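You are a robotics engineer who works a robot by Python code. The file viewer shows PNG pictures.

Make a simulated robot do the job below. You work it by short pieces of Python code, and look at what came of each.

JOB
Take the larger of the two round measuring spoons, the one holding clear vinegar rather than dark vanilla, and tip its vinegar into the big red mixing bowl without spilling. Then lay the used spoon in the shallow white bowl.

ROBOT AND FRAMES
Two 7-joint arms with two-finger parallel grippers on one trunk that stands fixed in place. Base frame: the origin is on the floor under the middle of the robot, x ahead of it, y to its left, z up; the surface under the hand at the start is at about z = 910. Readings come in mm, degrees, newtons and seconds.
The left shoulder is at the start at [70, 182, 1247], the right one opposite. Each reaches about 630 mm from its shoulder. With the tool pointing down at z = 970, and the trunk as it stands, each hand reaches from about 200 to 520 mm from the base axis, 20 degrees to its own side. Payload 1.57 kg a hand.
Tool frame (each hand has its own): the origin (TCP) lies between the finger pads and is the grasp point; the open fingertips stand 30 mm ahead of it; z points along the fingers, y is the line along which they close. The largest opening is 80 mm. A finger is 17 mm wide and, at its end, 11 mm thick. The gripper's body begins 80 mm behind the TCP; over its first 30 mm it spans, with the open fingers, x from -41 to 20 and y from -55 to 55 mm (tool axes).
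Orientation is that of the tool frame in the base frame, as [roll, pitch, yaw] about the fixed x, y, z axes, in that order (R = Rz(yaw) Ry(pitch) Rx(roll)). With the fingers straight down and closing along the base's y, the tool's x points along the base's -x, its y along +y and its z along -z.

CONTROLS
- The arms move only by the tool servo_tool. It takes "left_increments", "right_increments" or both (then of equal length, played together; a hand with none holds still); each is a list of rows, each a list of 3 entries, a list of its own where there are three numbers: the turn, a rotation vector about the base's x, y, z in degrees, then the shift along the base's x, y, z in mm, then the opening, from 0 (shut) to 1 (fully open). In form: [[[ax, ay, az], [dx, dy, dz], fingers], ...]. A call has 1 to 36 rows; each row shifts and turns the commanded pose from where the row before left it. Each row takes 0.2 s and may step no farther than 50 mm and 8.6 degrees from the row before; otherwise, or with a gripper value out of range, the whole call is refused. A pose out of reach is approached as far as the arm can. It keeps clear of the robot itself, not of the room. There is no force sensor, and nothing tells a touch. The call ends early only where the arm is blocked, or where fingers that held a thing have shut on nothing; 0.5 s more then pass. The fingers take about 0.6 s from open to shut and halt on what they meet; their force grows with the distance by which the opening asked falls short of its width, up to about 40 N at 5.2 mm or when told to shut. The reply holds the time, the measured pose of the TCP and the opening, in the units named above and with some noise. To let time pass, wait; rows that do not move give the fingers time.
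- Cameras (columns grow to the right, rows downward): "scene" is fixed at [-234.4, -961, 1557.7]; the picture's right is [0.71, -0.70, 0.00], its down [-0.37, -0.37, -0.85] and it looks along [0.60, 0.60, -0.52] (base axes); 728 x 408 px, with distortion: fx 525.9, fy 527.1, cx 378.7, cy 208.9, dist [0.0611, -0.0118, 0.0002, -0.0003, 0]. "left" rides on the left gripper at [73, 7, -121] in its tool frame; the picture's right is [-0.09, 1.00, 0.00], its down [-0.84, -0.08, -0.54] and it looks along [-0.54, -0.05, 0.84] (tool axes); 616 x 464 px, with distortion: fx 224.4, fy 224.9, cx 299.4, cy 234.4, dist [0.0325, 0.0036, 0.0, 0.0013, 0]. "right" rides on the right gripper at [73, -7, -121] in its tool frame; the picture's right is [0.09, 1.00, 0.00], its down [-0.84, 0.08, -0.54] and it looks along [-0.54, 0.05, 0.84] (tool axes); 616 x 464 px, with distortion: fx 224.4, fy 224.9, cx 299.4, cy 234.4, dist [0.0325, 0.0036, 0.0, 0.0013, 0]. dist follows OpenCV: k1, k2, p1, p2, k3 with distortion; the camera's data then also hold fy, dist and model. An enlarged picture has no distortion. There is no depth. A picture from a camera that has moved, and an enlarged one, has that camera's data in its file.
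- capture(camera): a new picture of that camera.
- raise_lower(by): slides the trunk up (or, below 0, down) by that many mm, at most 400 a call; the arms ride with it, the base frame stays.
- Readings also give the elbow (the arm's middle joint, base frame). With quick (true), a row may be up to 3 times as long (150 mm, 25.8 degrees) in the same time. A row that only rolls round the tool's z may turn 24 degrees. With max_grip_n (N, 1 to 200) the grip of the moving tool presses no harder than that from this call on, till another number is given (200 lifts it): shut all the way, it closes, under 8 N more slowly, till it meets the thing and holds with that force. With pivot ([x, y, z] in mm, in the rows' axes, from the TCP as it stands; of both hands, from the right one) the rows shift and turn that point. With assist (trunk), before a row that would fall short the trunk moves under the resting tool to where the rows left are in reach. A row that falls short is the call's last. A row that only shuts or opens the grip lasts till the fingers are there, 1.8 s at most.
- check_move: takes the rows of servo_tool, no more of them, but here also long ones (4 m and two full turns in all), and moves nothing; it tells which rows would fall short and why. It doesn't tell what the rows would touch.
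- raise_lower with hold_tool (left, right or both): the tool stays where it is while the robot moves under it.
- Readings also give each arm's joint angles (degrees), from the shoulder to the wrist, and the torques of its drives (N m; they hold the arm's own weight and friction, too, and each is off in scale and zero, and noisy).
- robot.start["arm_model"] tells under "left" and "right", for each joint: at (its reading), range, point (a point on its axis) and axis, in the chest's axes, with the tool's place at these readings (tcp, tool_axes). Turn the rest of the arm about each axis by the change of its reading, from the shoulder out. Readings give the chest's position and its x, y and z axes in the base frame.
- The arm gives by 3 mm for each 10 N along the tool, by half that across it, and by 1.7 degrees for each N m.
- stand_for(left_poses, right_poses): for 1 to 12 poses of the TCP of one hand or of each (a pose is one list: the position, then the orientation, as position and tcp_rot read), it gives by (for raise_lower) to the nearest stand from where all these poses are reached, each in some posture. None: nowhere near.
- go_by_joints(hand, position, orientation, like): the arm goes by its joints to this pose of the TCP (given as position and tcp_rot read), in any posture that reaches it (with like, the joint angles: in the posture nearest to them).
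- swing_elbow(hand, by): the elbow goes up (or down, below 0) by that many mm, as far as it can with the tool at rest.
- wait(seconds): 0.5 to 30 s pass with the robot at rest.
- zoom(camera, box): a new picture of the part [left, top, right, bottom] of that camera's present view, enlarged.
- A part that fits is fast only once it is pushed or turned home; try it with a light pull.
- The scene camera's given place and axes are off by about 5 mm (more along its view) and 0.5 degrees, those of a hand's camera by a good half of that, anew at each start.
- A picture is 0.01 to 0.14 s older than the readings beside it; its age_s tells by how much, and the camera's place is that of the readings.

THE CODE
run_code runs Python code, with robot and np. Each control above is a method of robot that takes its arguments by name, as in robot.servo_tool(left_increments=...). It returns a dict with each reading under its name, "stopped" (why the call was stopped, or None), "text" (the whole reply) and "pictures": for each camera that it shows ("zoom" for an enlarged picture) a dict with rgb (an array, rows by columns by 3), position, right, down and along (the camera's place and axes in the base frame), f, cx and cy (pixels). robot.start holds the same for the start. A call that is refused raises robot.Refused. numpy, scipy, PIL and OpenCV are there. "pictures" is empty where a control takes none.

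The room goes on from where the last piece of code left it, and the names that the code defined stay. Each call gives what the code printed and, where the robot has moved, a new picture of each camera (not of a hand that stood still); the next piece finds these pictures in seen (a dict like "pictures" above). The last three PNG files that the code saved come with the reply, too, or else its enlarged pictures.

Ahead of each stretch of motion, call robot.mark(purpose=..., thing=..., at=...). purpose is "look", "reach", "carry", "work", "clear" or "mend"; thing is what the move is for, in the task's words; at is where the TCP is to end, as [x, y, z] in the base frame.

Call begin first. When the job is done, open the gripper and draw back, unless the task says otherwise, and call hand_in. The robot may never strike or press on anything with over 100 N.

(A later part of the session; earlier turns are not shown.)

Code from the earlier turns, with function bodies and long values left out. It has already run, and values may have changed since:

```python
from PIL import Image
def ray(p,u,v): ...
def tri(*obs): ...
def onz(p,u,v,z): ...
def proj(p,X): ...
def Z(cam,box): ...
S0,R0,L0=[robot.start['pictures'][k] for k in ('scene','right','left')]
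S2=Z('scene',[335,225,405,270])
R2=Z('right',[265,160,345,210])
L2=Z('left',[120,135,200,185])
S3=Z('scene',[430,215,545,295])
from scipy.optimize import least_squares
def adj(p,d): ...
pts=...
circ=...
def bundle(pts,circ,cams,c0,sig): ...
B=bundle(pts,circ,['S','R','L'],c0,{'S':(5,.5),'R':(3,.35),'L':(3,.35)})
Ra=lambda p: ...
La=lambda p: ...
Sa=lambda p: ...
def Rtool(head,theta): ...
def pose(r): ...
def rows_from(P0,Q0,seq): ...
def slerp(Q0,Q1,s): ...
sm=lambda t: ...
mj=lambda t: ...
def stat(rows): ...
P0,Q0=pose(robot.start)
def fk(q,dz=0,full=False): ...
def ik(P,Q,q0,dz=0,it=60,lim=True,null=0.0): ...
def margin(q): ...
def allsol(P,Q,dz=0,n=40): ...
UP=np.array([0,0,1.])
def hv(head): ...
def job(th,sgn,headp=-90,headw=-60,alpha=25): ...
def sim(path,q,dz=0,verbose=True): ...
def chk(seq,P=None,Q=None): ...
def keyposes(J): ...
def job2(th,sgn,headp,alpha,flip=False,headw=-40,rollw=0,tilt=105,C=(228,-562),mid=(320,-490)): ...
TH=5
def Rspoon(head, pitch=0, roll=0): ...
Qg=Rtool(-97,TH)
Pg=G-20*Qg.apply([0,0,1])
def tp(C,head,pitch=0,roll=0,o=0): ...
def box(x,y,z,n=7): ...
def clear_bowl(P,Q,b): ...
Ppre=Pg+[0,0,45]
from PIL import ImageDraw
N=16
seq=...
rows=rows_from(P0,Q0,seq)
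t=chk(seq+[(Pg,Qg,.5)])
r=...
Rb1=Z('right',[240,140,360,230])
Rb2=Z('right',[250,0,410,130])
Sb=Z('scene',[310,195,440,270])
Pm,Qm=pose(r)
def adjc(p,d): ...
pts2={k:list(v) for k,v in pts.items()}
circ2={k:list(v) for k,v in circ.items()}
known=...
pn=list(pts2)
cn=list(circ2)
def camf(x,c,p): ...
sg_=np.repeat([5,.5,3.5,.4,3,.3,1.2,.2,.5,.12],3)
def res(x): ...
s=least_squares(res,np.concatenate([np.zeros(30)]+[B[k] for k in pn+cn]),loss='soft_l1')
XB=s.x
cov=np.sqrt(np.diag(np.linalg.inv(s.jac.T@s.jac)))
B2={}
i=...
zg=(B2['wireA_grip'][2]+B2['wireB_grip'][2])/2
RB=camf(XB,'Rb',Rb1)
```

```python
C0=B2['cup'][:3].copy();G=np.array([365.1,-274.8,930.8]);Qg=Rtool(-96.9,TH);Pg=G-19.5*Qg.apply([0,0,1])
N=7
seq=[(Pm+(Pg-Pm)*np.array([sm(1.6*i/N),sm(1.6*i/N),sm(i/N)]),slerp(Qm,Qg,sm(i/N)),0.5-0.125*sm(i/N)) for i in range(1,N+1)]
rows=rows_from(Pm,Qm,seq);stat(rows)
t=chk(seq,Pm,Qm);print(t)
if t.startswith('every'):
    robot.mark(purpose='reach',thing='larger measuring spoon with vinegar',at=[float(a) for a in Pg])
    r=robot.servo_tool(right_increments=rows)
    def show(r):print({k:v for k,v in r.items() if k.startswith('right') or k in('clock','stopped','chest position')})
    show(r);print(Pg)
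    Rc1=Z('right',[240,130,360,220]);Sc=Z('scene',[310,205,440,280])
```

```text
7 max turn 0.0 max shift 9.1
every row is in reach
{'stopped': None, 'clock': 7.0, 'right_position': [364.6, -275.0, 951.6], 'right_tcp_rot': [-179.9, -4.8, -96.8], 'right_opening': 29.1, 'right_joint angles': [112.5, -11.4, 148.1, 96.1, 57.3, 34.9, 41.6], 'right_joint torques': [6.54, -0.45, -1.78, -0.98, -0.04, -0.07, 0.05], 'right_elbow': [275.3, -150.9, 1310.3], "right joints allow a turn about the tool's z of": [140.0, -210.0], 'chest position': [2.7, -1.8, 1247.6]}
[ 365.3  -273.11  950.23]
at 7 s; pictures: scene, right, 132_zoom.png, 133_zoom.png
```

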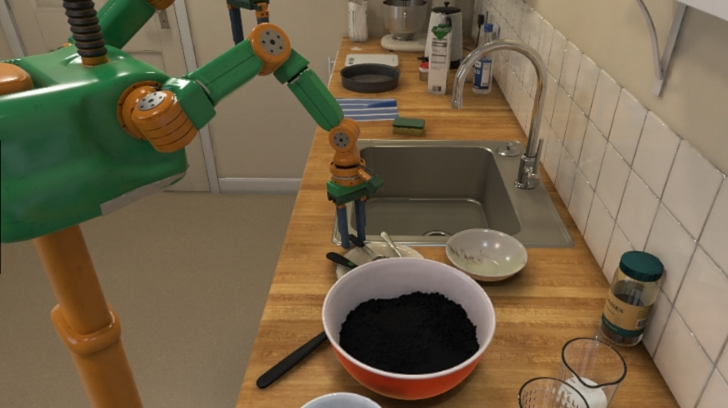

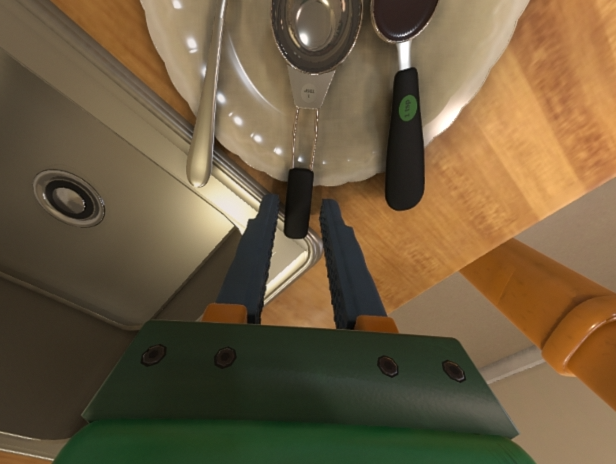

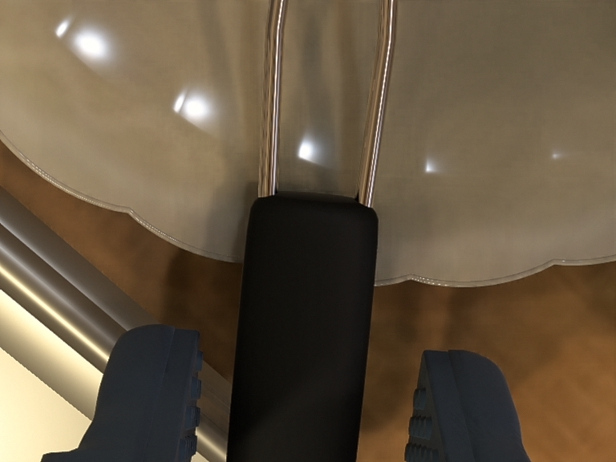

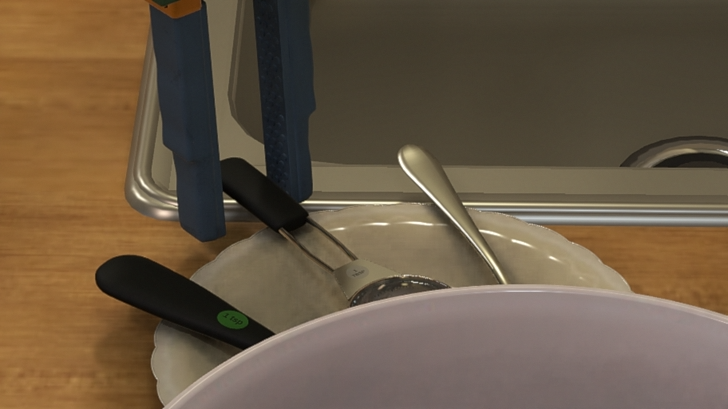

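```python
Pm,Qm=pose(r)
S2T=Rspoon(-96.9).inv()*Qg;Pgr=Pm+[1.1,0,-1];ct=Qg.inv().apply(C0-Pgr);print(ct)
RC=B2['red']
def carry(Cs,hs,hp,N,zc=1062):
    Ce=np.r_[RC[:2],zc]+0*hv(hp+90);out=[]
    for i in range(1,N+1):
        t=i/N;s=sm(t);C=Cs+(Ce-Cs)*s;C[2]=Cs[2]+(zc-Cs[2])*sm(t/0.45)
        out.append(tp(C,hs+(hp-hs)*s))
    return out
def pourpose(f,hp,pit=35,roll=110,zc=1062):
    C=np.r_[RC[:2],zc-8*sm(f*3)-16*np.sin(np.pi*min(f,1))]+35*f*f*hv(hp+90)
    return tp(C,hp,pit*f,-roll*f)
for hp in(-35,-42,-50):
    Cl=C0+[0,0,45]
    seq=[tp(Cl,-96.9)]+carry(Cl,-96.9,hp,16)+[pourpose(f,hp) for f in np.linspace(0,1,19)[1:]]
    print(hp,chk(seq,Pm,Qm))
for f in np.linspace(0,1,11):print(round(f,1),round(np.degrees(np.arccos(Rspoon(0,35*f,110*f).apply(UP)[2]))),clear_bowl(*pourpose(f,-42)[:2],RC))
robot.mark(purpose='reach',thing='larger measuring spoon with vinegar',at=[float(a) for a in Pgr])
z3=[0,0,0]
r=robot.servo_tool(right_increments=[[z3,[1.1,0,-1],0.31],[z3,z3,0.26],[z3,z3,0.0]],max_grip_n=6);show(r)
Rd1=Z('right',[240,160,360,250]);Rd2=Z('right',[250,0,390,115]);Sd=Z('scene',[310,205,440,280])
```

```text
[96.86  0.8  27.31]
-35 every row is in reach
-42 every row is in reach
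-50 every row is in reach
0.0 0 {'tips': 37, 'fing': 81, 'body': 139, 'cam': 167, 'wrist': 169, 'zmin': 1050}
0.1 12 {'tips': 33, 'fing': 73, 'body': 128, 'cam': 156, 'wrist': 158, 'zmin': 1045}
0.2 23 {'tips': 29, 'fing': 63, 'body': 111, 'cam': 139, 'wrist': 138, 'zmin': 1039}
0.3 34 {'tips': 27, 'fing': 53, 'body': 90, 'cam': 115, 'wrist': 112, 'zmin': 1035}
0.4 46 {'tips': 28, 'fing': 47, 'body': 73, 'cam': 89, 'wrist': 90, 'zmin': 1036}
0.5 57 {'tips': 32, 'fing': 42, 'body': 58, 'cam': 66, 'wrist': 71, 'zmin': 1039}
0.6 68 {'tips': 38, 'fing': 38, 'body': 47, 'cam': 45, 'wrist': 57, 'zmin': 1045}
0.7 78 {'tips': 47, 'fing': 36, 'body': 40, 'cam': 30, 'wrist': 49, 'zmin': 1042}
0.8 88 {'tips': 52, 'fing': 35, 'body': 37, 'cam': 24, 'wrist': 46, 'zmin': 1024}
0.9 98 {'tips': 55, 'fing': 35, 'body': 36, 'cam': 24, 'wrist': 46, 'zmin': 1001}
1.0 106 {'tips': 60, 'fing': 38, 'body': 36, 'cam': 23, 'wrist': 45, 'zmin': 973}
{'stopped': None, 'clock': 8.1, 'right_position': [366.6, -272.7, 950.5], 'right_tcp_rot': [-179.9, -4.9, -96.8], 'right_opening': 17.0, 'right_joint angles': [112.2, -11.6, 147.9, 95.7, 57.3, 35.1, 42.0], 'right_joint torques': [6.12, -0.42, -1.8, -1.34, -0.07, 0.02, 0.03], 'right_elbow': [278.4, -151.9, 1312.3], "right joints allow a turn about the tool's z of": [140.0, -210.0], 'chest position': [2.7, -1.8, 1247.6]}
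at 9 s; pictures: scene, right, 139_zoom.png, 140_zoom.png, 141_zoom.png
```

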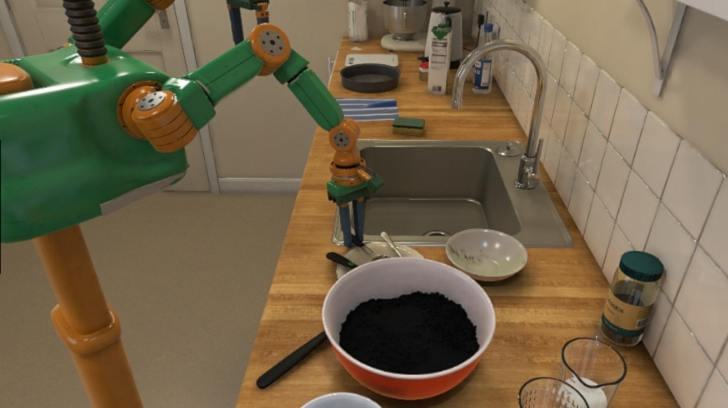

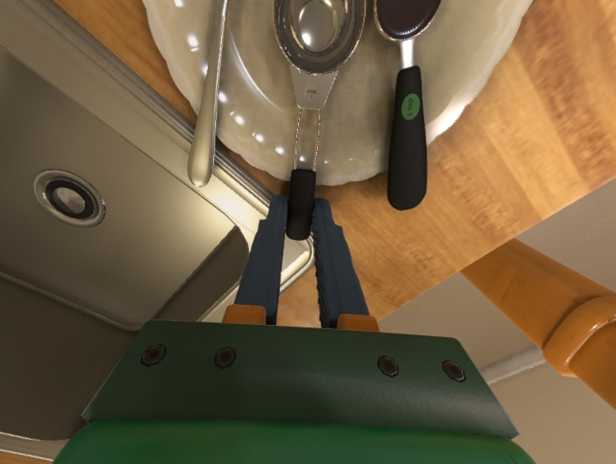

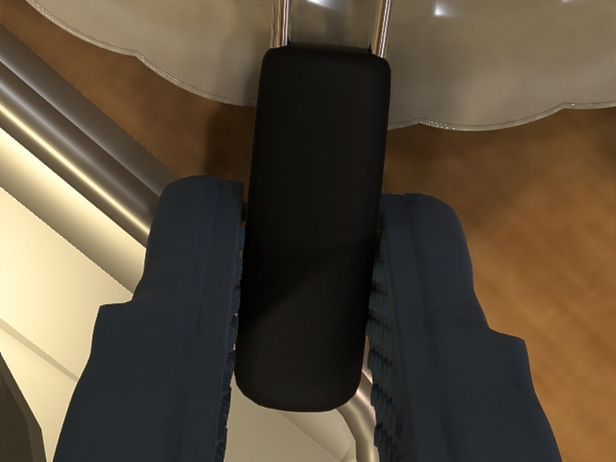

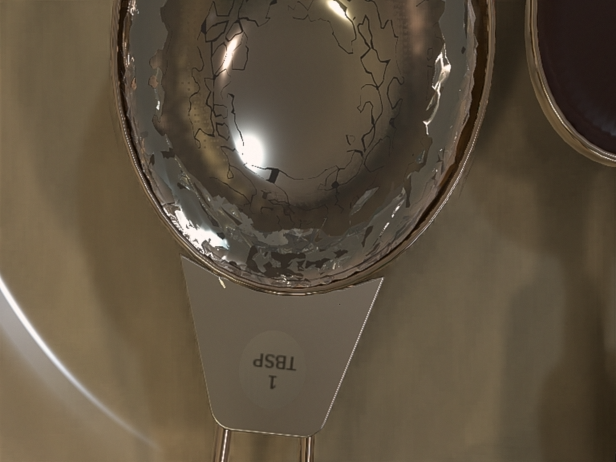

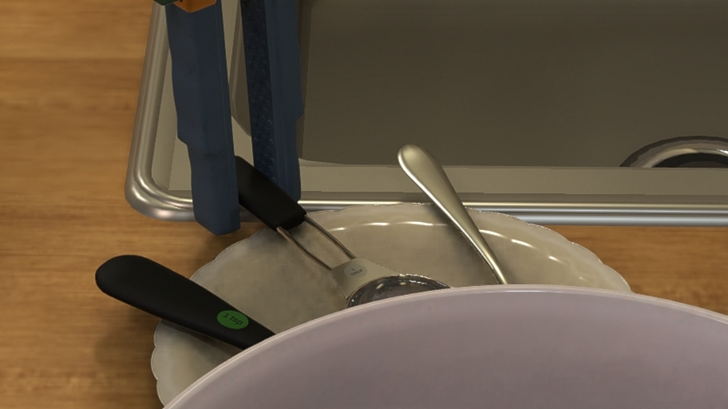

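```python
Pgr=np.array([366.1,-273.6,950.5]);ct=Qg.inv().apply(C0-Pgr);print(ct)
N=8
seq=[(Pgr,Qg,0)]*2+[(Pgr+[0,0,35*sm(i/N)],Qg,0) for i in range(1,N+1)]
rows=rows_from(Pgr,Qg,seq);stat(rows)
robot.mark(purpose='carry',thing='larger measuring spoon with vinegar',at=[float(a) for a in pourpose(0,-42)[0]])
r=robot.servo_tool(right_increments=rows,max_grip_n=22);show(r)
Pc,Qc=seq[-1][:2]
Re1=Z('right',[240,160,360,250]);Re2=Z('right',[250,0,390,115]);Se=Z('scene',[310,205,440,280])
```

```text
[98.3   1.03 27.34]
10 max turn 0.0 max shift 6.4
{'stopped': None, 'clock': 11.1, 'right_position': [365.6, -275.2, 985.6], 'right_tcp_rot': [-180.0, -4.6, -97.0], 'right_opening': 16.3, 'right_joint angles': [118.2, -14.0, 145.0, 98.5, 54.8, 40.5, 43.0], 'right_joint torques': [6.69, 0.01, -2.24, -1.41, -0.09, -0.01, 0.01], 'right_elbow': [268.3, -141.6, 1334.8], "right joints allow a turn about the tool's z of": [130.0, -210.0], 'chest position': [2.7, -1.7, 1247.6]}
at 12 s; pictures: scene, right, 144_zoom.png, 145_zoom.png, 146_zoom.png
```

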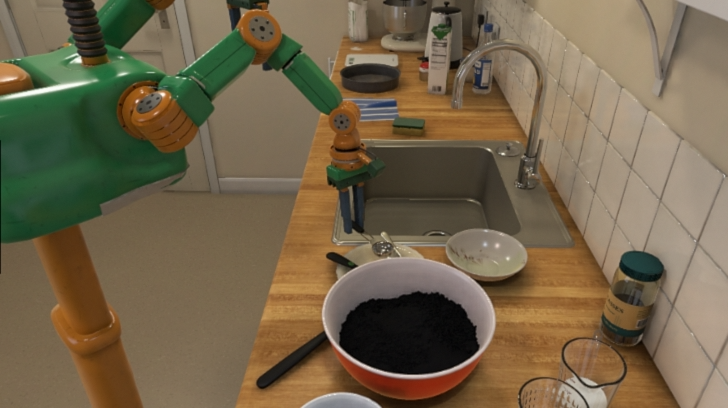

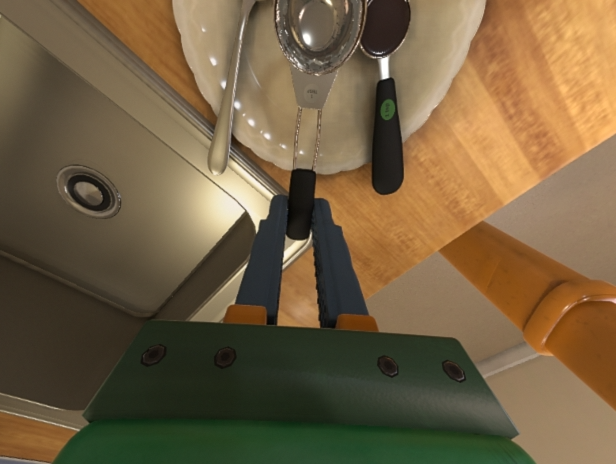

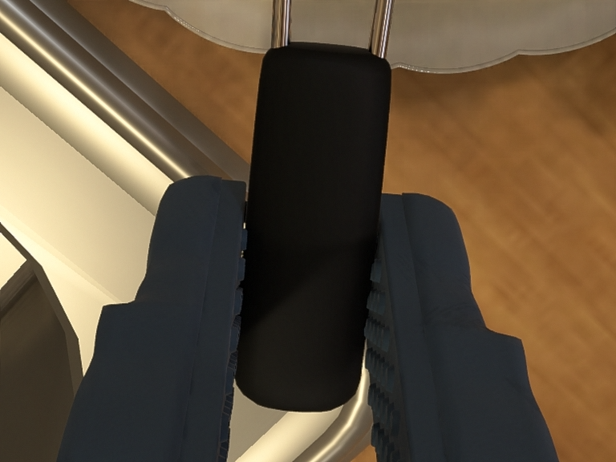

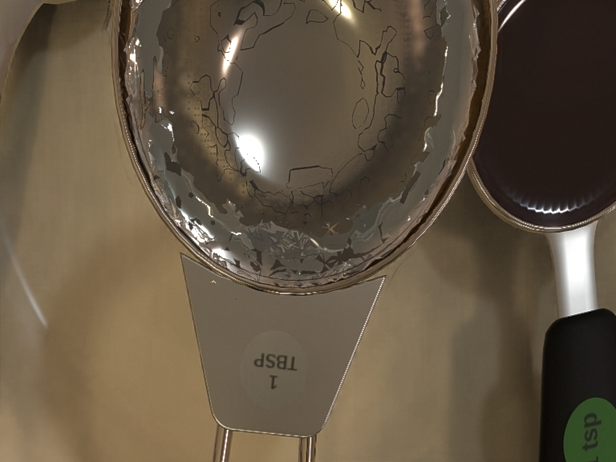

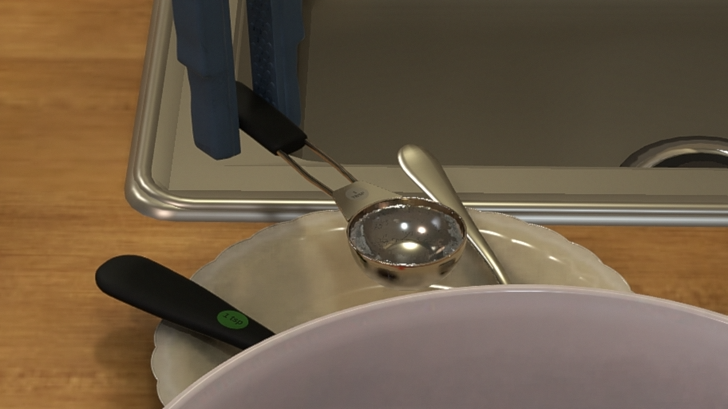

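```python
HP=-42
Cl=Pc+Qc.apply(ct)
seq=carry(Cl,-96.9,HP,34)
for P,Q,o in seq[::3]:
    C=P+Q.apply(ct);print(C.round(0),'gap to rim',round(np.linalg.norm(C[:2]-RC[:2])-RC[3]-22),'above',round(C[2]-20-RC[2]),min(v for k,v in clear_bowl(P,Q,RC).items()))
rows=rows_from(Pc,Qc,seq);stat(rows)
t=chk(seq,Pc,Qc);print(t)
if t.startswith('every'):
    robot.mark(purpose='carry',thing='larger measuring spoon with vinegar',at=[float(a) for a in seq[-1][0]])
    r=robot.servo_tool(right_increments=rows);show(r)
    Pc,Qc=seq[-1][:2];print(Pc,Qc.as_euler('xyz',degrees=True))
    Rf2=Z('right',[250,0,390,115])
    u,v=proj(S0,Pc+Qc.apply(ct))[0];Sf=Z('scene',[int(u-110),int(v-60),int(u+60),int(v+35)])
```

```text
[ 353. -374.  968.] gap to rim 82 above -71 129
[ 348. -380.  983.] gap to rim 74 above -56 131
[ 338. -394. 1008.] gap to rim 57 above -30 139
[ 325. -413. 1036.] gap to rim 34 above -3 121
[ 309. -435. 1056.] gap to rim 7 above 17 92
[ 291. -460. 1062.] gap to rim -24 above 23 63
[ 274. -485. 1062.] gap to rim -54 above 23 38
[ 256. -509. 1062.] gap to rim -84 above 23 31
[ 241. -530. 1062.] gap to rim -110 above 23 31
[ 229. -548. 1062.] gap to rim -131 above 23 32
[ 221. -559. 1062.] gap to rim -146 above 23 35
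[ 218. -563. 1062.] gap to rim -151 above 23 36
34 max turn 2.4 max shift 14.0
every row is in reach
{'stopped': None, 'clock': 19.0, 'right_position': [144.1, -494.2, 1082.2], 'right_tcp_rot': [-179.9, -4.8, -42.2], 'right_opening': 16.3, 'right_joint angles': [154.6, 31.2, 98.7, 98.7, 33.0, 47.9, -61.9], 'right_joint torques': [1.89, -5.2, -1.13, -2.3, 0.12, -0.03, -0.02], 'right_elbow': [147.8, -313.7, 1408.2], "right joints allow a turn about the tool's z of": [260.0, -130.0], 'chest position': [1.9, -3.9, 1247.9]}
[ 143.93 -495.51 1080.67] [-180.   -5.  -42.]
at 19 s; pictures: scene, right, 150_zoom.png, 151_zoom.png
```

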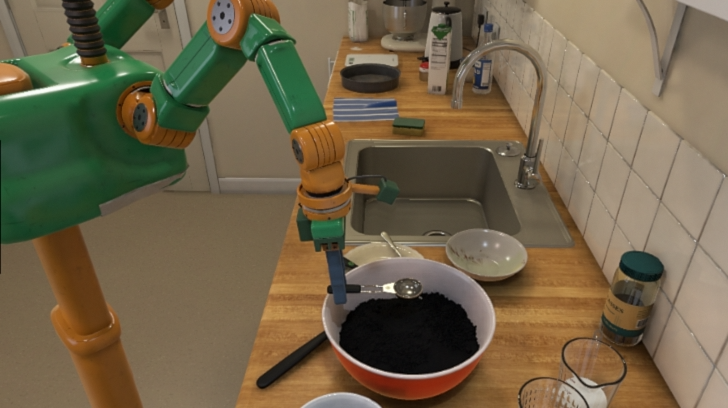

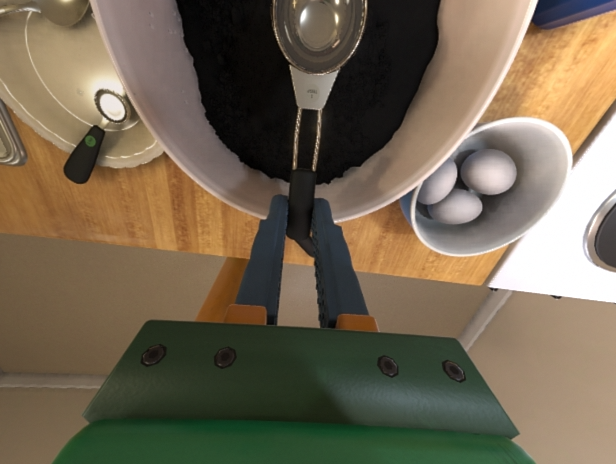

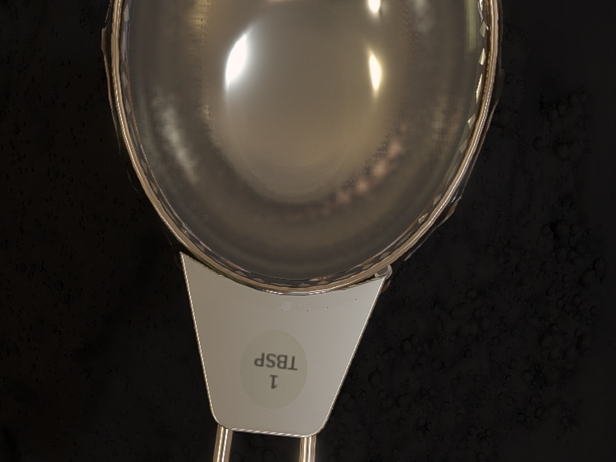

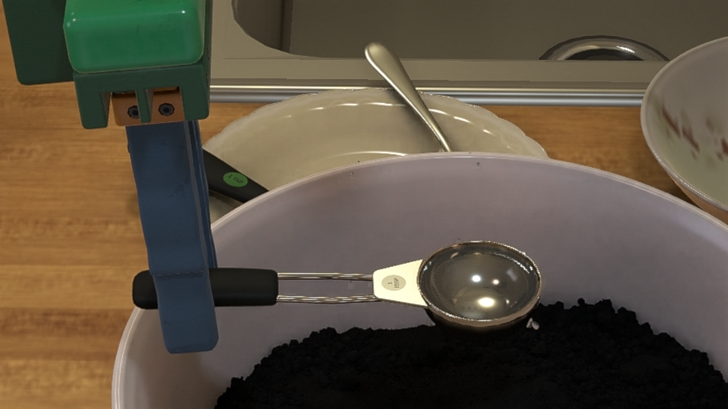

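```python
Sg=Z('scene',[350,240,460,305]);Rg=Z('right',[0,0,220,190]);Lg=Z('left',[10,70,190,205])
```

```text
at 19 s; pictures: 153_zoom.png, 154_zoom.png, 155_zoom.png
```

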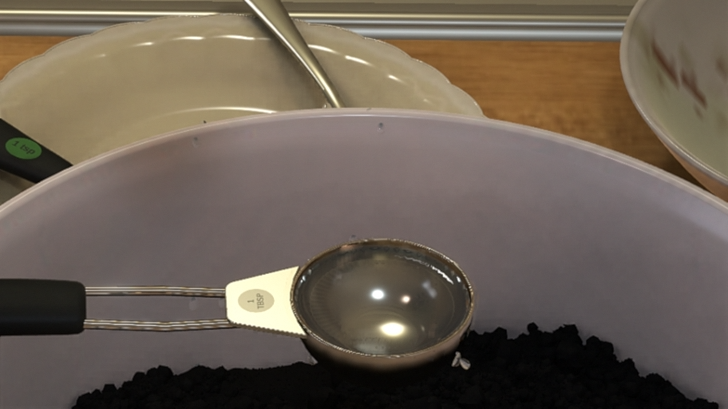

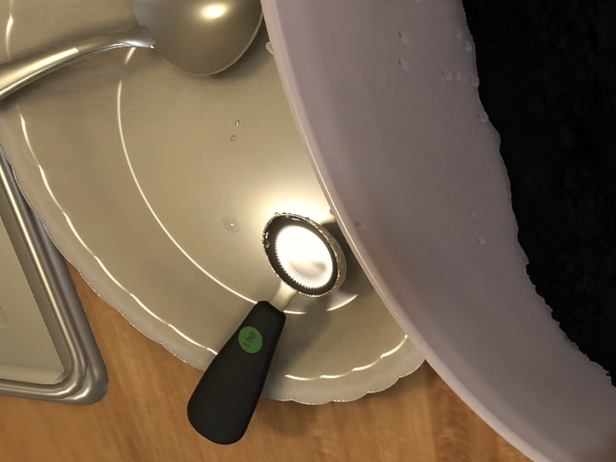

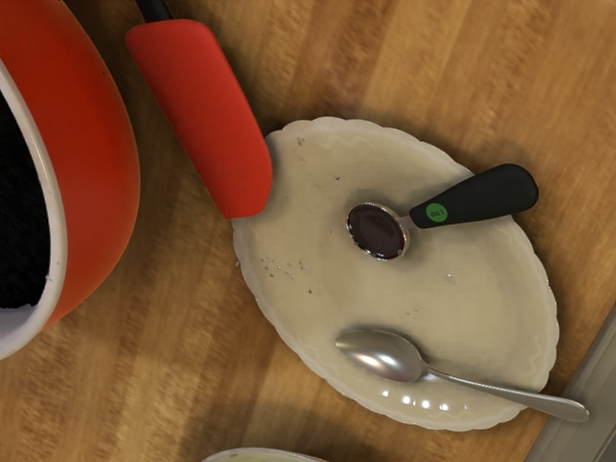

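```python
N=32
ease=lambda t:0.75*sm(t)+0.25*t
seq=[pourpose(ease(i/N),HP) for i in range(1,N+1)]
seq+=[seq[-1]]*4
rows=rows_from(Pc,Qc,seq);stat(rows)
t=chk(seq,Pc,Qc);print(t)
if t.startswith('every'):
    robot.mark(purpose='work',thing='tip the vinegar into the big red mixing bowl',at=[float(a) for a in seq[-1][0]])
    r=robot.servo_tool(right_increments=rows);show(r)
    Pc,Qc=seq[-1][:2];print(Pc,Qc.as_euler('xyz',degrees=True))
    Rh2=Z('right',[240,0,390,115])
    u,v=proj(S0,Pc+Qc.apply(ct))[0];Sh=Z('scene',[int(u-100),int(v-50),int(u+100),int(v+70)]);Lh=Z('left',[0,40,200,190])
```

```text
36 max turn 5.0 max shift 3.1
every row is in reach
{'stopped': None, 'clock': 28.4, 'right_position': [188.3, -465.8, 1105.3], 'right_tcp_rot': [73.7, 36.4, -36.2], 'right_opening': 16.3, 'right_joint angles': [10.1, -11.9, 40.1, 102.7, 64.1, 71.8, -46.2], 'right_joint torques': [3.56, 2.52, -0.88, 2.27, -0.78, -0.08, -0.02], 'right_elbow': [122.8, -151.6, 1035.9], "right joints allow a turn about the tool's z of": [220.0, -20.0], 'chest position': [3.2, -1.9, 1247.1]}
[ 188.51 -466.8  1105.51] [ 73.42  36.57 -36.15]
at 28 s; pictures: scene, right, 158_zoom.png, 159_zoom.png, 160_zoom.png
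```

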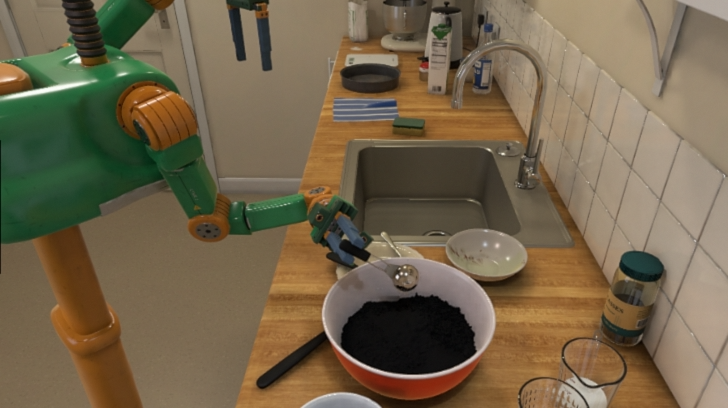

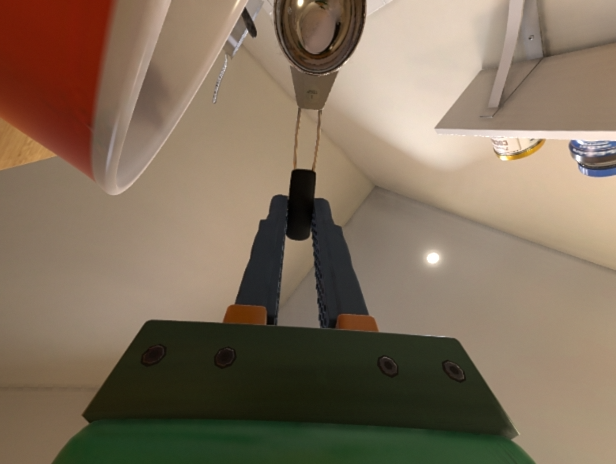

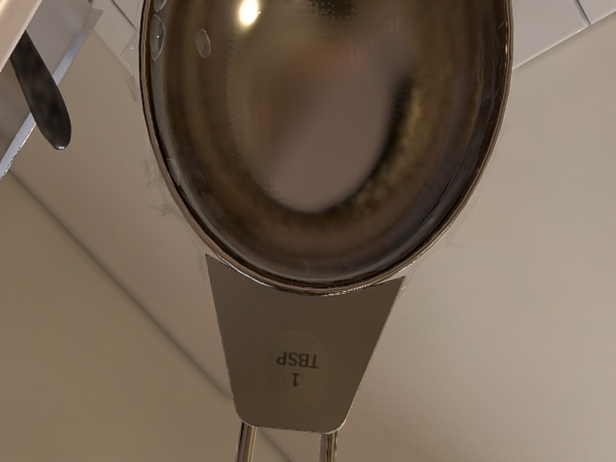

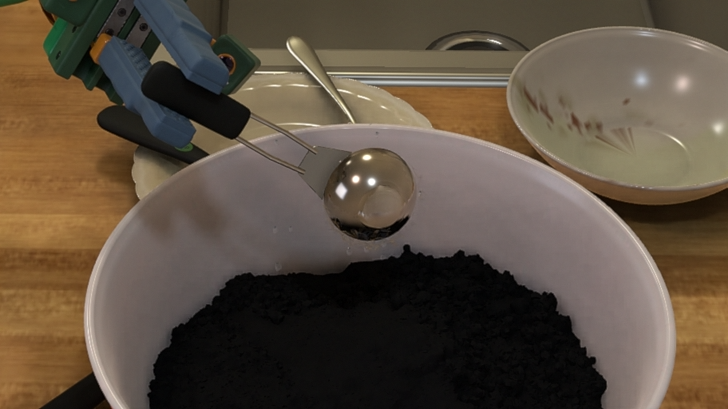

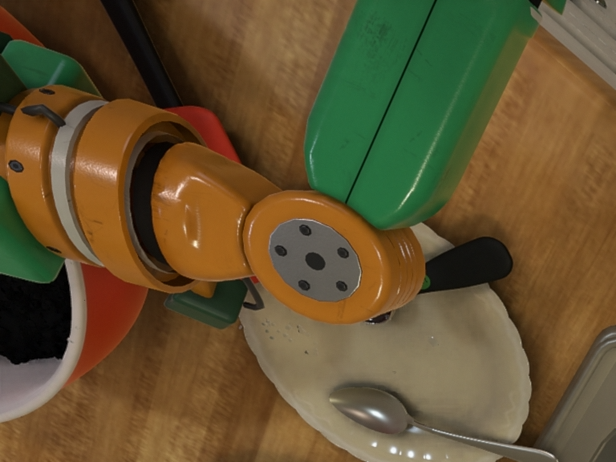

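```python
WC=B2['white']
SS=camf(XB,'S',S3)
for uv in[(427,275),(385,229),(415,305)]:print('floor ring',np.linalg.norm(onz(SS,*uv,913.5)[:2]-WC[:2]))
SH=np.array([70,-182,1247.])
Cp=Pc+Qc.apply(ct)
def placeC(hw,lat=8,fw=4):return np.r_[WC[:2],934.5]+fw*hv(hw)+lat*hv(hw+90)
def towhite(hw,rho,N,above=22,pit=19.5):
    Ce=placeC(hw)+[0,0,above];out=[]
    for i in range(1,N+1):
        t=i/N;a=sm(t/0.55);b=sm((t-0.15)/0.7);c=sm((t-0.55)/0.45)
        C=Cp+(Ce-Cp)*b;C[2]=Cp[2]+15*sm(t/0.3)+(Ce[2]-Cp[2]-15)*c
        out.append(tp(C,HP+(hw-HP)*b,35+(pit-35)*a,-110+(110-rho)*a))
    return out
for hw in(-10,0,10,20,30):
    for rho in(15,20,25,30,35):
        P,Q,_=tp(placeC(hw),hw,19.5,-rho);W=P-210*Q.apply(UP)
        d_=np.linalg.norm(W-SH)
        if 385<d_<420:
            seq=towhite(hw,rho,24)+[(P,Q,0)]
            cl=[clear_bowl(p,q,RC) for p,q,_ in seq]
            print(hw,rho,round(d_),{k:min(c[k] for c in cl) for k in cl[0]},chk(seq,Pc,Qc)[:110])
```

```text
floor ring 30.504968869432115
floor ring 29.944340404549358
floor ring 32.94290059256365
20 35 414 {'tips': 42, 'fing': 40, 'body': 38, 'cam': 24, 'wrist': 47, 'zmin': 943} every row is in reach
30 35 408 {'tips': 40, 'fing': 40, 'body': 26, 'cam': 24, 'wrist': 42, 'zmin': 943} every row is in reach
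at 28 s; pictures: scene
```

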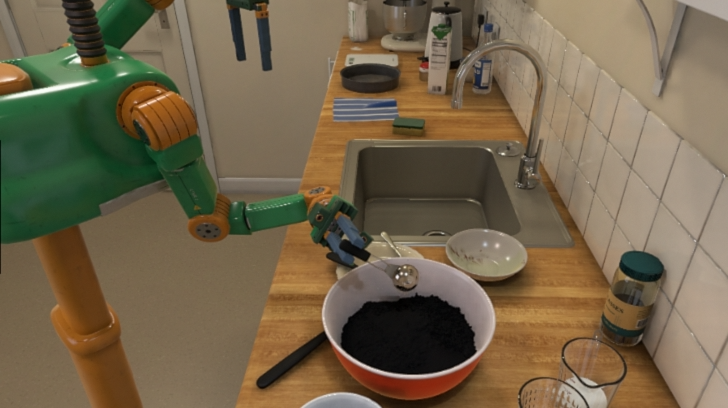

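```python
an=np.linspace(0,2*np.pi,24,endpoint=False)
GRIP=np.array([[x,8.5*np.cos(a),-1+3.3*np.sin(a)] for x in np.linspace(-118,-68,51) for a in an])
CUP=np.array([[21.2*np.cos(e)*np.cos(a),21.2*np.cos(e)*np.sin(a),max(-21*np.sin(e),-18.5)] for e in np.linspace(0,np.pi/2,10) for a in an])
def spts(P,Q,pts):return (Q*S2T.inv()).apply(pts)+P+Q.apply(ct)
def rimd(X,b,th=1.5):return np.hypot(np.linalg.norm(X[:,:2]-b[:2],axis=1)-(b[3]-th),X[:,2]-b[2])-th
HW,RHO=22,36
for pit in(16,17,18,19):
  for fw in(4,7):
    P,Q,_=tp(placeC(HW,fw=fw),HW,pit,-RHO)
    g=rimd(spts(P,Q,GRIP),WC)
    print(pit,fw,'grip gap',g.min().round(1),'at',GRIP[g.argmin()][0],'cup z',spts(P,Q,CUP)[:,2].min().round(1),'fingers',rimd(P+Q.apply(box((-9,9),(-32,32),(-20,30),25)),WC).min().round(1),'reach',np.linalg.norm(P-210*Q.apply(UP)-SH).round())
PIT=17.5
seq=towhite(HW,RHO,24,above=16,pit=PIT)
print('spoon-red',min(rimd(spts(P,Q,np.r_[GRIP,CUP]),RC,3).min() for P,Q,_ in seq),'spoon-white',min(rimd(spts(P,Q,np.r_[GRIP,CUP]),WC).min() for P,Q,_ in seq))
cl=[clear_bowl(p,q,RC) for p,q,_ in seq];print({k:min(c[k] for c in cl) for k in cl[0]})
Pw,Qw,_=tp(placeC(HW),HW,PIT,-RHO)
ret=[(Pw,Qw,0),(Pw-40*Qw.apply(UP)+[-14,-3,0],Qw,.5)]
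rows=rows_from(Pc,Qc,seq);stat(rows)
t=chk(seq+ret,Pc,Qc);print(t)
```

```text
16 4 grip gap -1.0 at -82.0 cup z 913.4 fingers 4.4 reach 403.0
16 7 grip gap -1.2 at -85.0 cup z 913.4 fingers 1.5 reach 405.0
17 4 grip gap -1.4 at -82.0 cup z 913.4 fingers 4.5 reach 405.0
17 7 grip gap -0.7 at -85.0 cup z 913.4 fingers 1.6 reach 407.0
18 4 grip gap -0.2 at -82.0 cup z 913.4 fingers 4.6 reach 407.0
18 7 grip gap 0.7 at -85.0 cup z 913.4 fingers 1.8 reach 409.0
19 4 grip gap 1.2 at -82.0 cup z 913.4 fingers 4.8 reach 409.0
19 7 grip gap 2.2 at -84.0 cup z 913.4 fingers 2.0 reach 410.0
spoon-red 27.29213034865718 spoon-white 14.276745254229612
{'tips': 37, 'fing': 40, 'body': 38, 'cam': 24, 'wrist': 47, 'zmin': 955}
24 max turn 7.8 max shift 22.9
every row is in reach
at 28 s; pictures: scene
```

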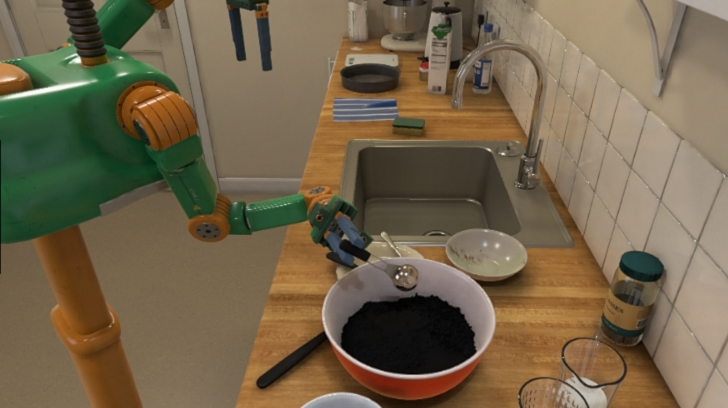

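```python
PIT=18.7
seq=towhite(HW,RHO,24,above=16,pit=PIT)
Pw,Qw,_=tp(placeC(HW),HW,PIT,-RHO)
rows=rows_from(Pc,Qc,seq);stat(rows)
t=chk(seq+[(Pw,Qw,0)],Pc,Qc);print(t)
if t.startswith('every'):
    robot.mark(purpose='carry',thing='used spoon to the shallow white bowl',at=[float(a) for a in Pw])
    r=robot.servo_tool(right_increments=rows);show(r)
    Pc,Qc=seq[-1][:2];print(Pc,Qc.as_euler('xyz',degrees=True))
    Si=Z('scene',[400,205,550,295]);Ri=robot.capture(camera='right')['pictures']['right'];Li=Z('left',[40,160,170,270])
    Pm,Qm=pose(r)
    ring=np.stack([WC[0]+WC[3]*np.cos(np.linspace(0,6.283,60)),WC[1]+WC[3]*np.sin(np.linspace(0,6.283,60)),np.full(60,WC[2])],1)
    for nm,c,p in(('a','S',Si),('b','Rb',Ri),('c','L',Li)):
        im=Image.fromarray(p['rgb']).resize((p['rgb'].shape[1]*2,p['rgb'].shape[0]*2),Image.LANCZOS);d=ImageDraw.Draw(im);cam=camf(XB,c,p)
        for X,col in((ring,'red'),(spts(Pm,Qm,CUP[:24]),'cyan'),(spts(Pm,Qm,np.r_[GRIP[:24],GRIP[-24:]]),'yellow')):
            for u,v in proj(cam,X)*2+.5:d.ellipse([u-1.5,v-1.5,u+1.5,v+1.5],fill=col)
        im.save(nm+'.png')
```

```text
24 max turn 7.7 max shift 22.9
every row is in reach
{'stopped': None, 'clock': 34.1, 'right_position': [414.7, -522.6, 996.8], 'right_tcp_rot': [144.8, 14.7, 24.9], 'right_opening': 16.3, 'right_joint angles': [63.3, 11.2, 62.5, 49.3, 109.2, 63.3, -77.4], 'right_joint torques': [6.36, 1.98, -2.1, 1.51, -0.32, -0.36, 0.07], 'right_elbow': [265.6, -243.3, 1161.9], "right joints allow a turn about the tool's z of": [250.0, -100.0], 'chest position': [4.4, -3.9, 1246.3]}
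[ 414.97 -523.24  996.39] [144.87  14.63  25.03]
at 34 s; pictures: scene, right, a.png, b.png, c.png
```

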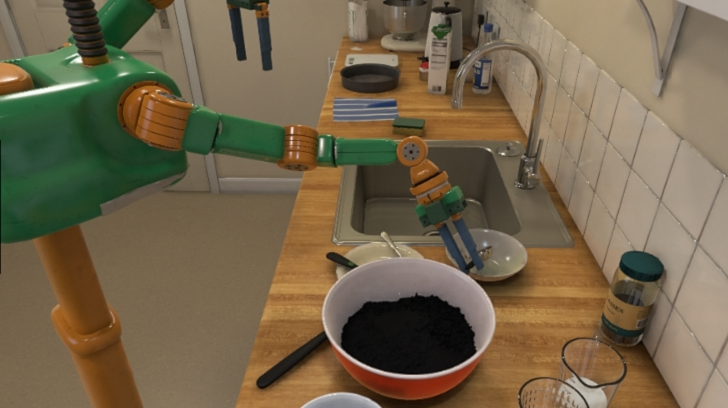

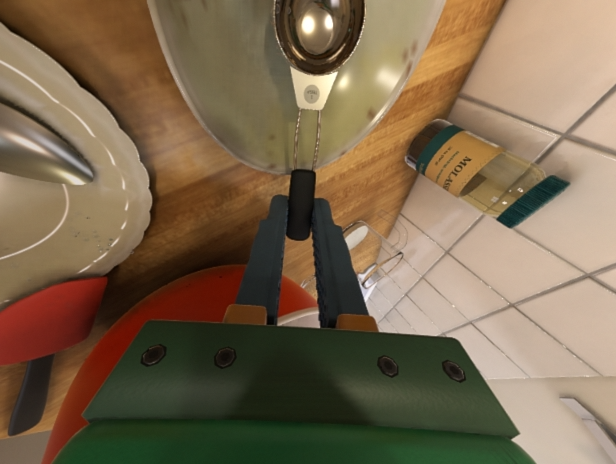

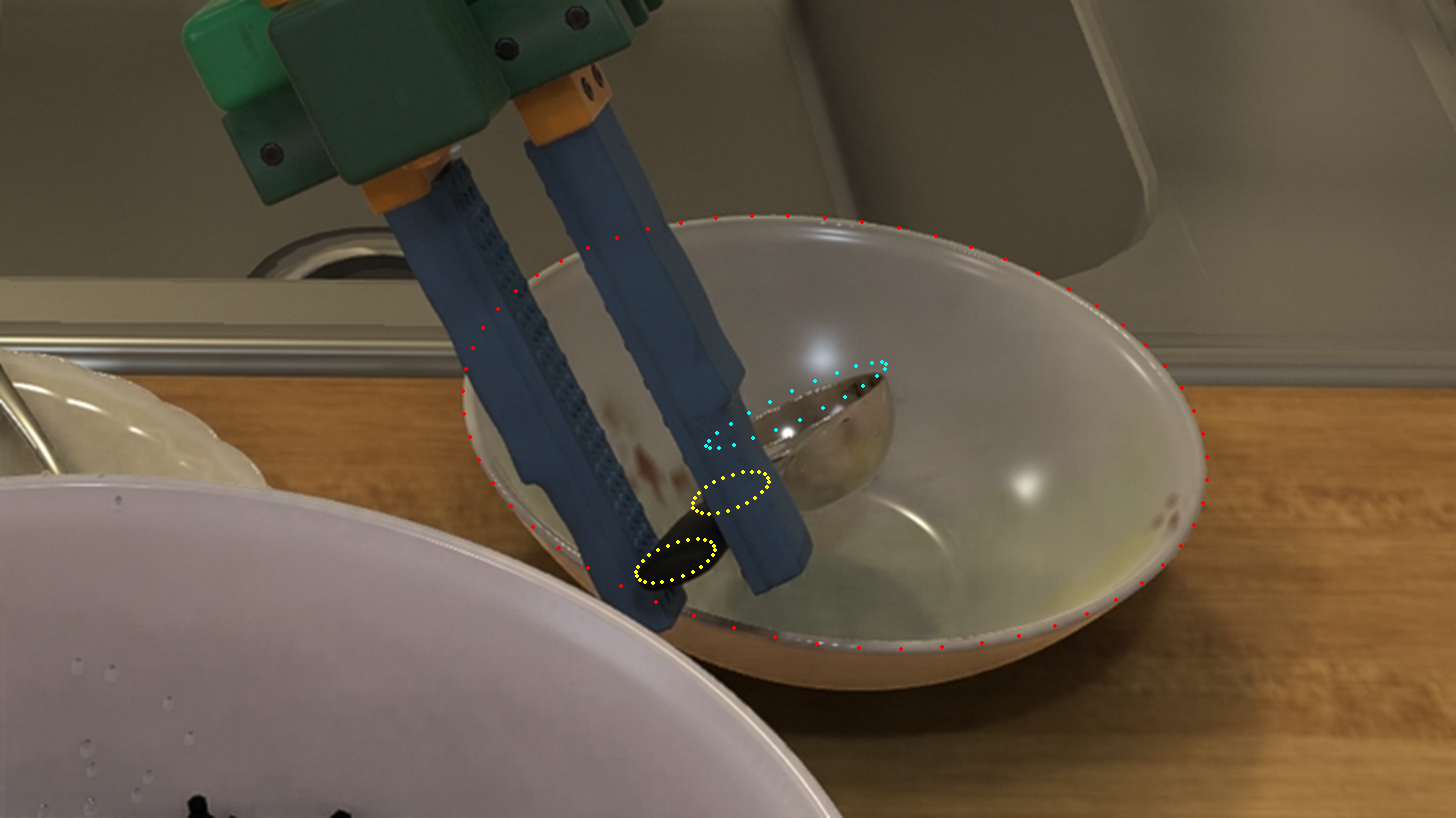

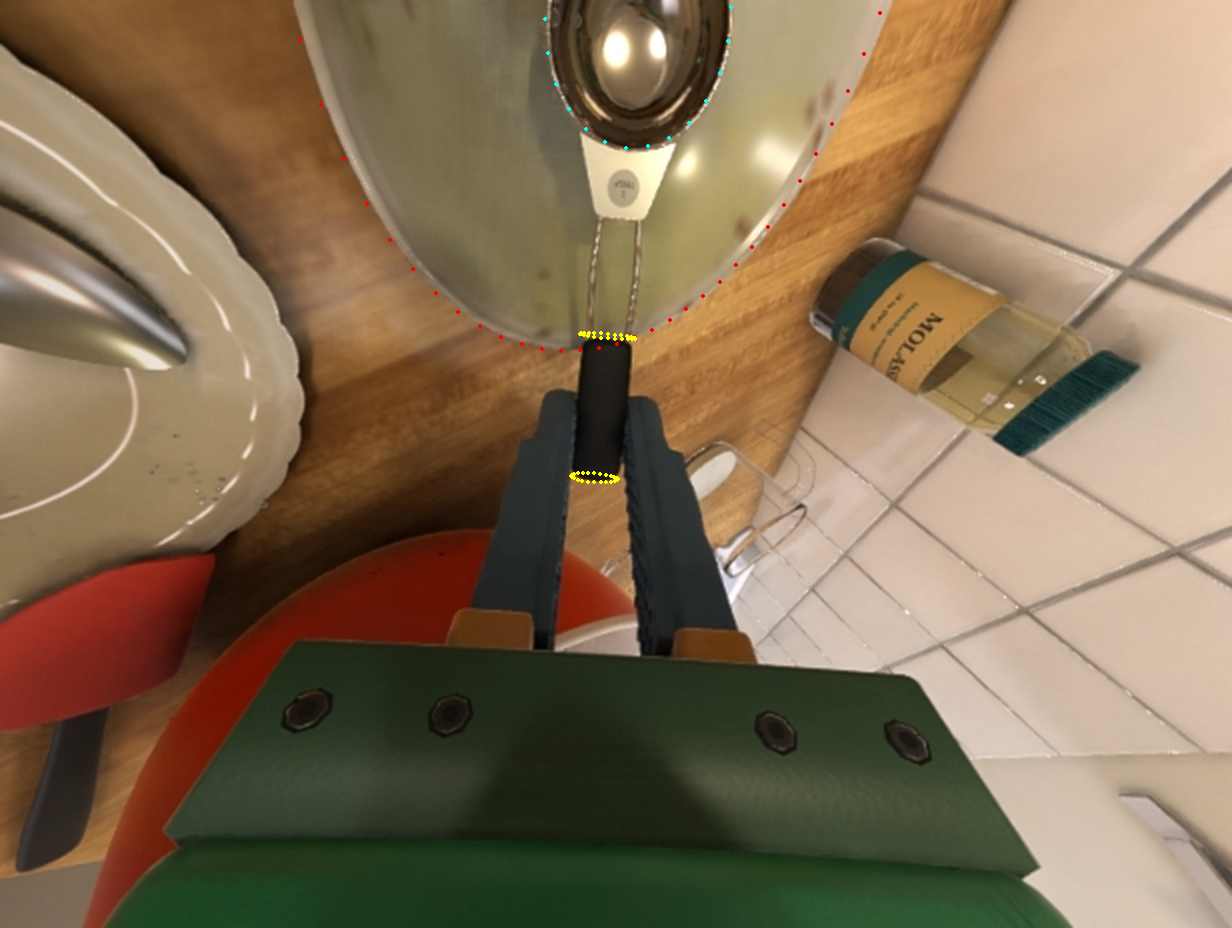

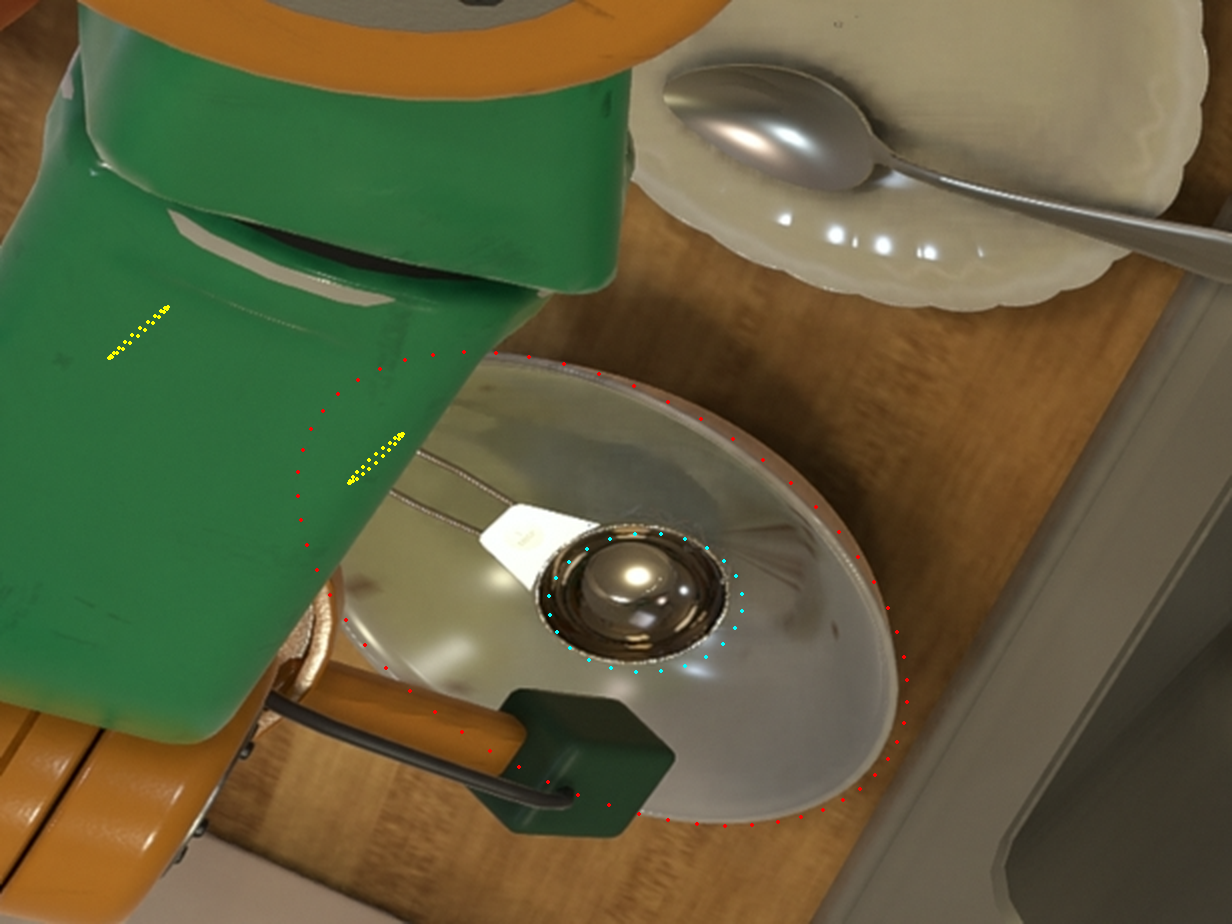

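```python
Pe=Pc+[0.5,0.5,-15.8];N=5
seq=[(Pc+(Pe-Pc)*sm(i/N),Qc,0) for i in range(1,N+1)]
robot.mark(purpose='carry',thing='used spoon to the shallow white bowl',at=[float(a) for a in Pe])
r=robot.servo_tool(right_increments=rows_from(Pc,Qc,seq));show(r);Pc=Pe
if r['stopped'] is None:
    robot.mark(purpose='clear',thing='used spoon',at=[float(a) for a in Pe])
    r=robot.servo_tool(right_increments=[[z3,z3,o] for o in(.24,.28,.33,.39,.47,.55)]);show(r)
Sj=Z('scene',[400,205,550,295]);Lj=Z('left',[40,160,170,270])
```

```text
{'stopped': None, 'clock': 35.4, 'right_position': [415.2, -522.5, 981.6], 'right_tcp_rot': [144.9, 14.3, 25.0], 'right_opening': 16.3, 'right_joint angles': [62.0, 12.3, 63.1, 46.0, 109.4, 61.1, -74.7], 'right_joint torques': [6.02, 2.52, -1.76, 1.3, -0.14, -0.25, 0.03], 'right_elbow': [261.1, -247.4, 1158.6], "right joints allow a turn about the tool's z of": [240.0, -100.0], 'chest position': [4.1, -3.5, 1246.3]}
{'stopped': None, 'clock': 37.4, 'right_position': [415.1, -523.2, 980.2], 'right_tcp_rot': [144.9, 14.2, 25.0], 'right_opening': 44.4, 'right_joint angles': [61.8, 12.3, 63.2, 46.0, 109.4, 60.9, -74.6], 'right_joint torques': [6.59, 1.55, -1.99, 1.98, -0.24, -0.36, 0.03], 'right_elbow': [261.1, -247.4, 1158.6], "right joints allow a turn about the tool's z of": [240.0, -100.0], 'chest position': [4.3, -4.0, 1246.3]}
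at 37 s; pictures: scene, right, 175_zoom.png, 176_zoom.png
```

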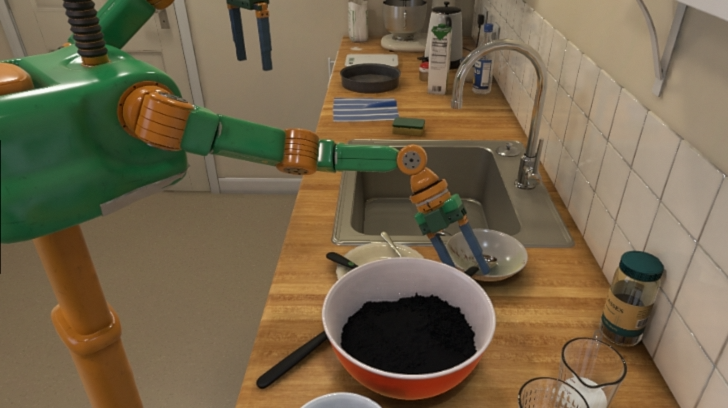

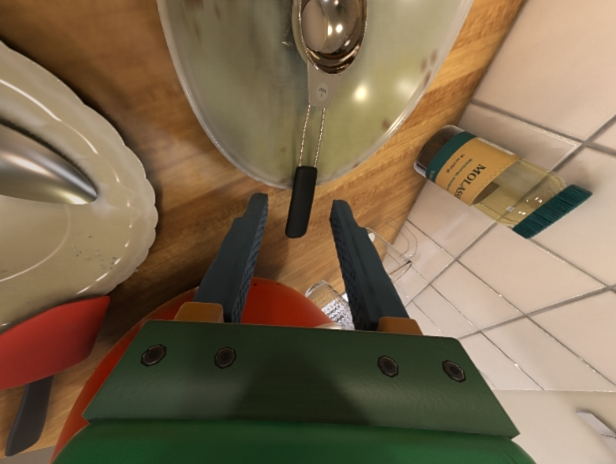

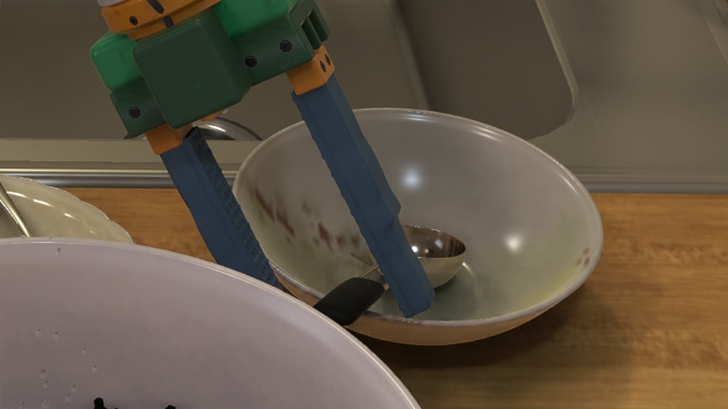

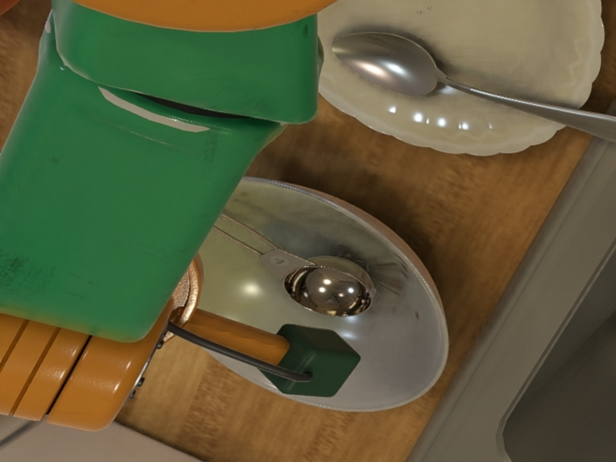

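```python
N=9;back=-Qc.apply(UP)
seq=[(Pc+150*back*sm(i/N)+np.array([-45,0,10])*sm(i/N)**2,Qc,0.55+0.45*sm((i/N-0.3)/0.7)) for i in range(1,N+1)]
cl=[clear_bowl(p,q,RC) for p,q,_ in seq];print({k:min(c[k] for c in cl) for k in cl[0]})
t=chk(seq,Pc,Qc);print(t)
if t.startswith('every'):
    robot.mark(purpose='clear',thing='used spoon',at=[float(a) for a in seq[-1][0]])
    r=robot.servo_tool(right_increments=rows_from(Pc,Qc,seq));show(r);Pc=seq[-1][0]
    Sk=Z('scene',[240,225,580,408]);Sl=Z('scene',[430,215,545,295]);Rk=Z('right',[90,0,430,255])
```

```text
{'tips': 53, 'fing': 53, 'body': 45, 'cam': 109, 'wrist': 58, 'zmin': 945}
every row is in reach
{'stopped': None, 'clock': 40.1, 'right_position': [360.7, -430.9, 1110.2], 'right_tcp_rot': [145.1, 14.6, 25.0], 'right_opening': 80.1, 'right_joint angles': [67.0, -14.8, 52.6, 100.4, 102.3, 85.8, -103.7], 'right_joint torques': [5.96, 1.16, -2.7, 0.6, -0.04, -0.49, 0.03], 'right_elbow': [275.1, -141.6, 1177.2], "right joints allow a turn about the tool's z of": [270.0, -70.0], 'chest position': [4.0, -1.7, 1247.3]}
at 40 s; pictures: scene, right, 180_zoom.png, 181_zoom.png, 182_zoom.png
```

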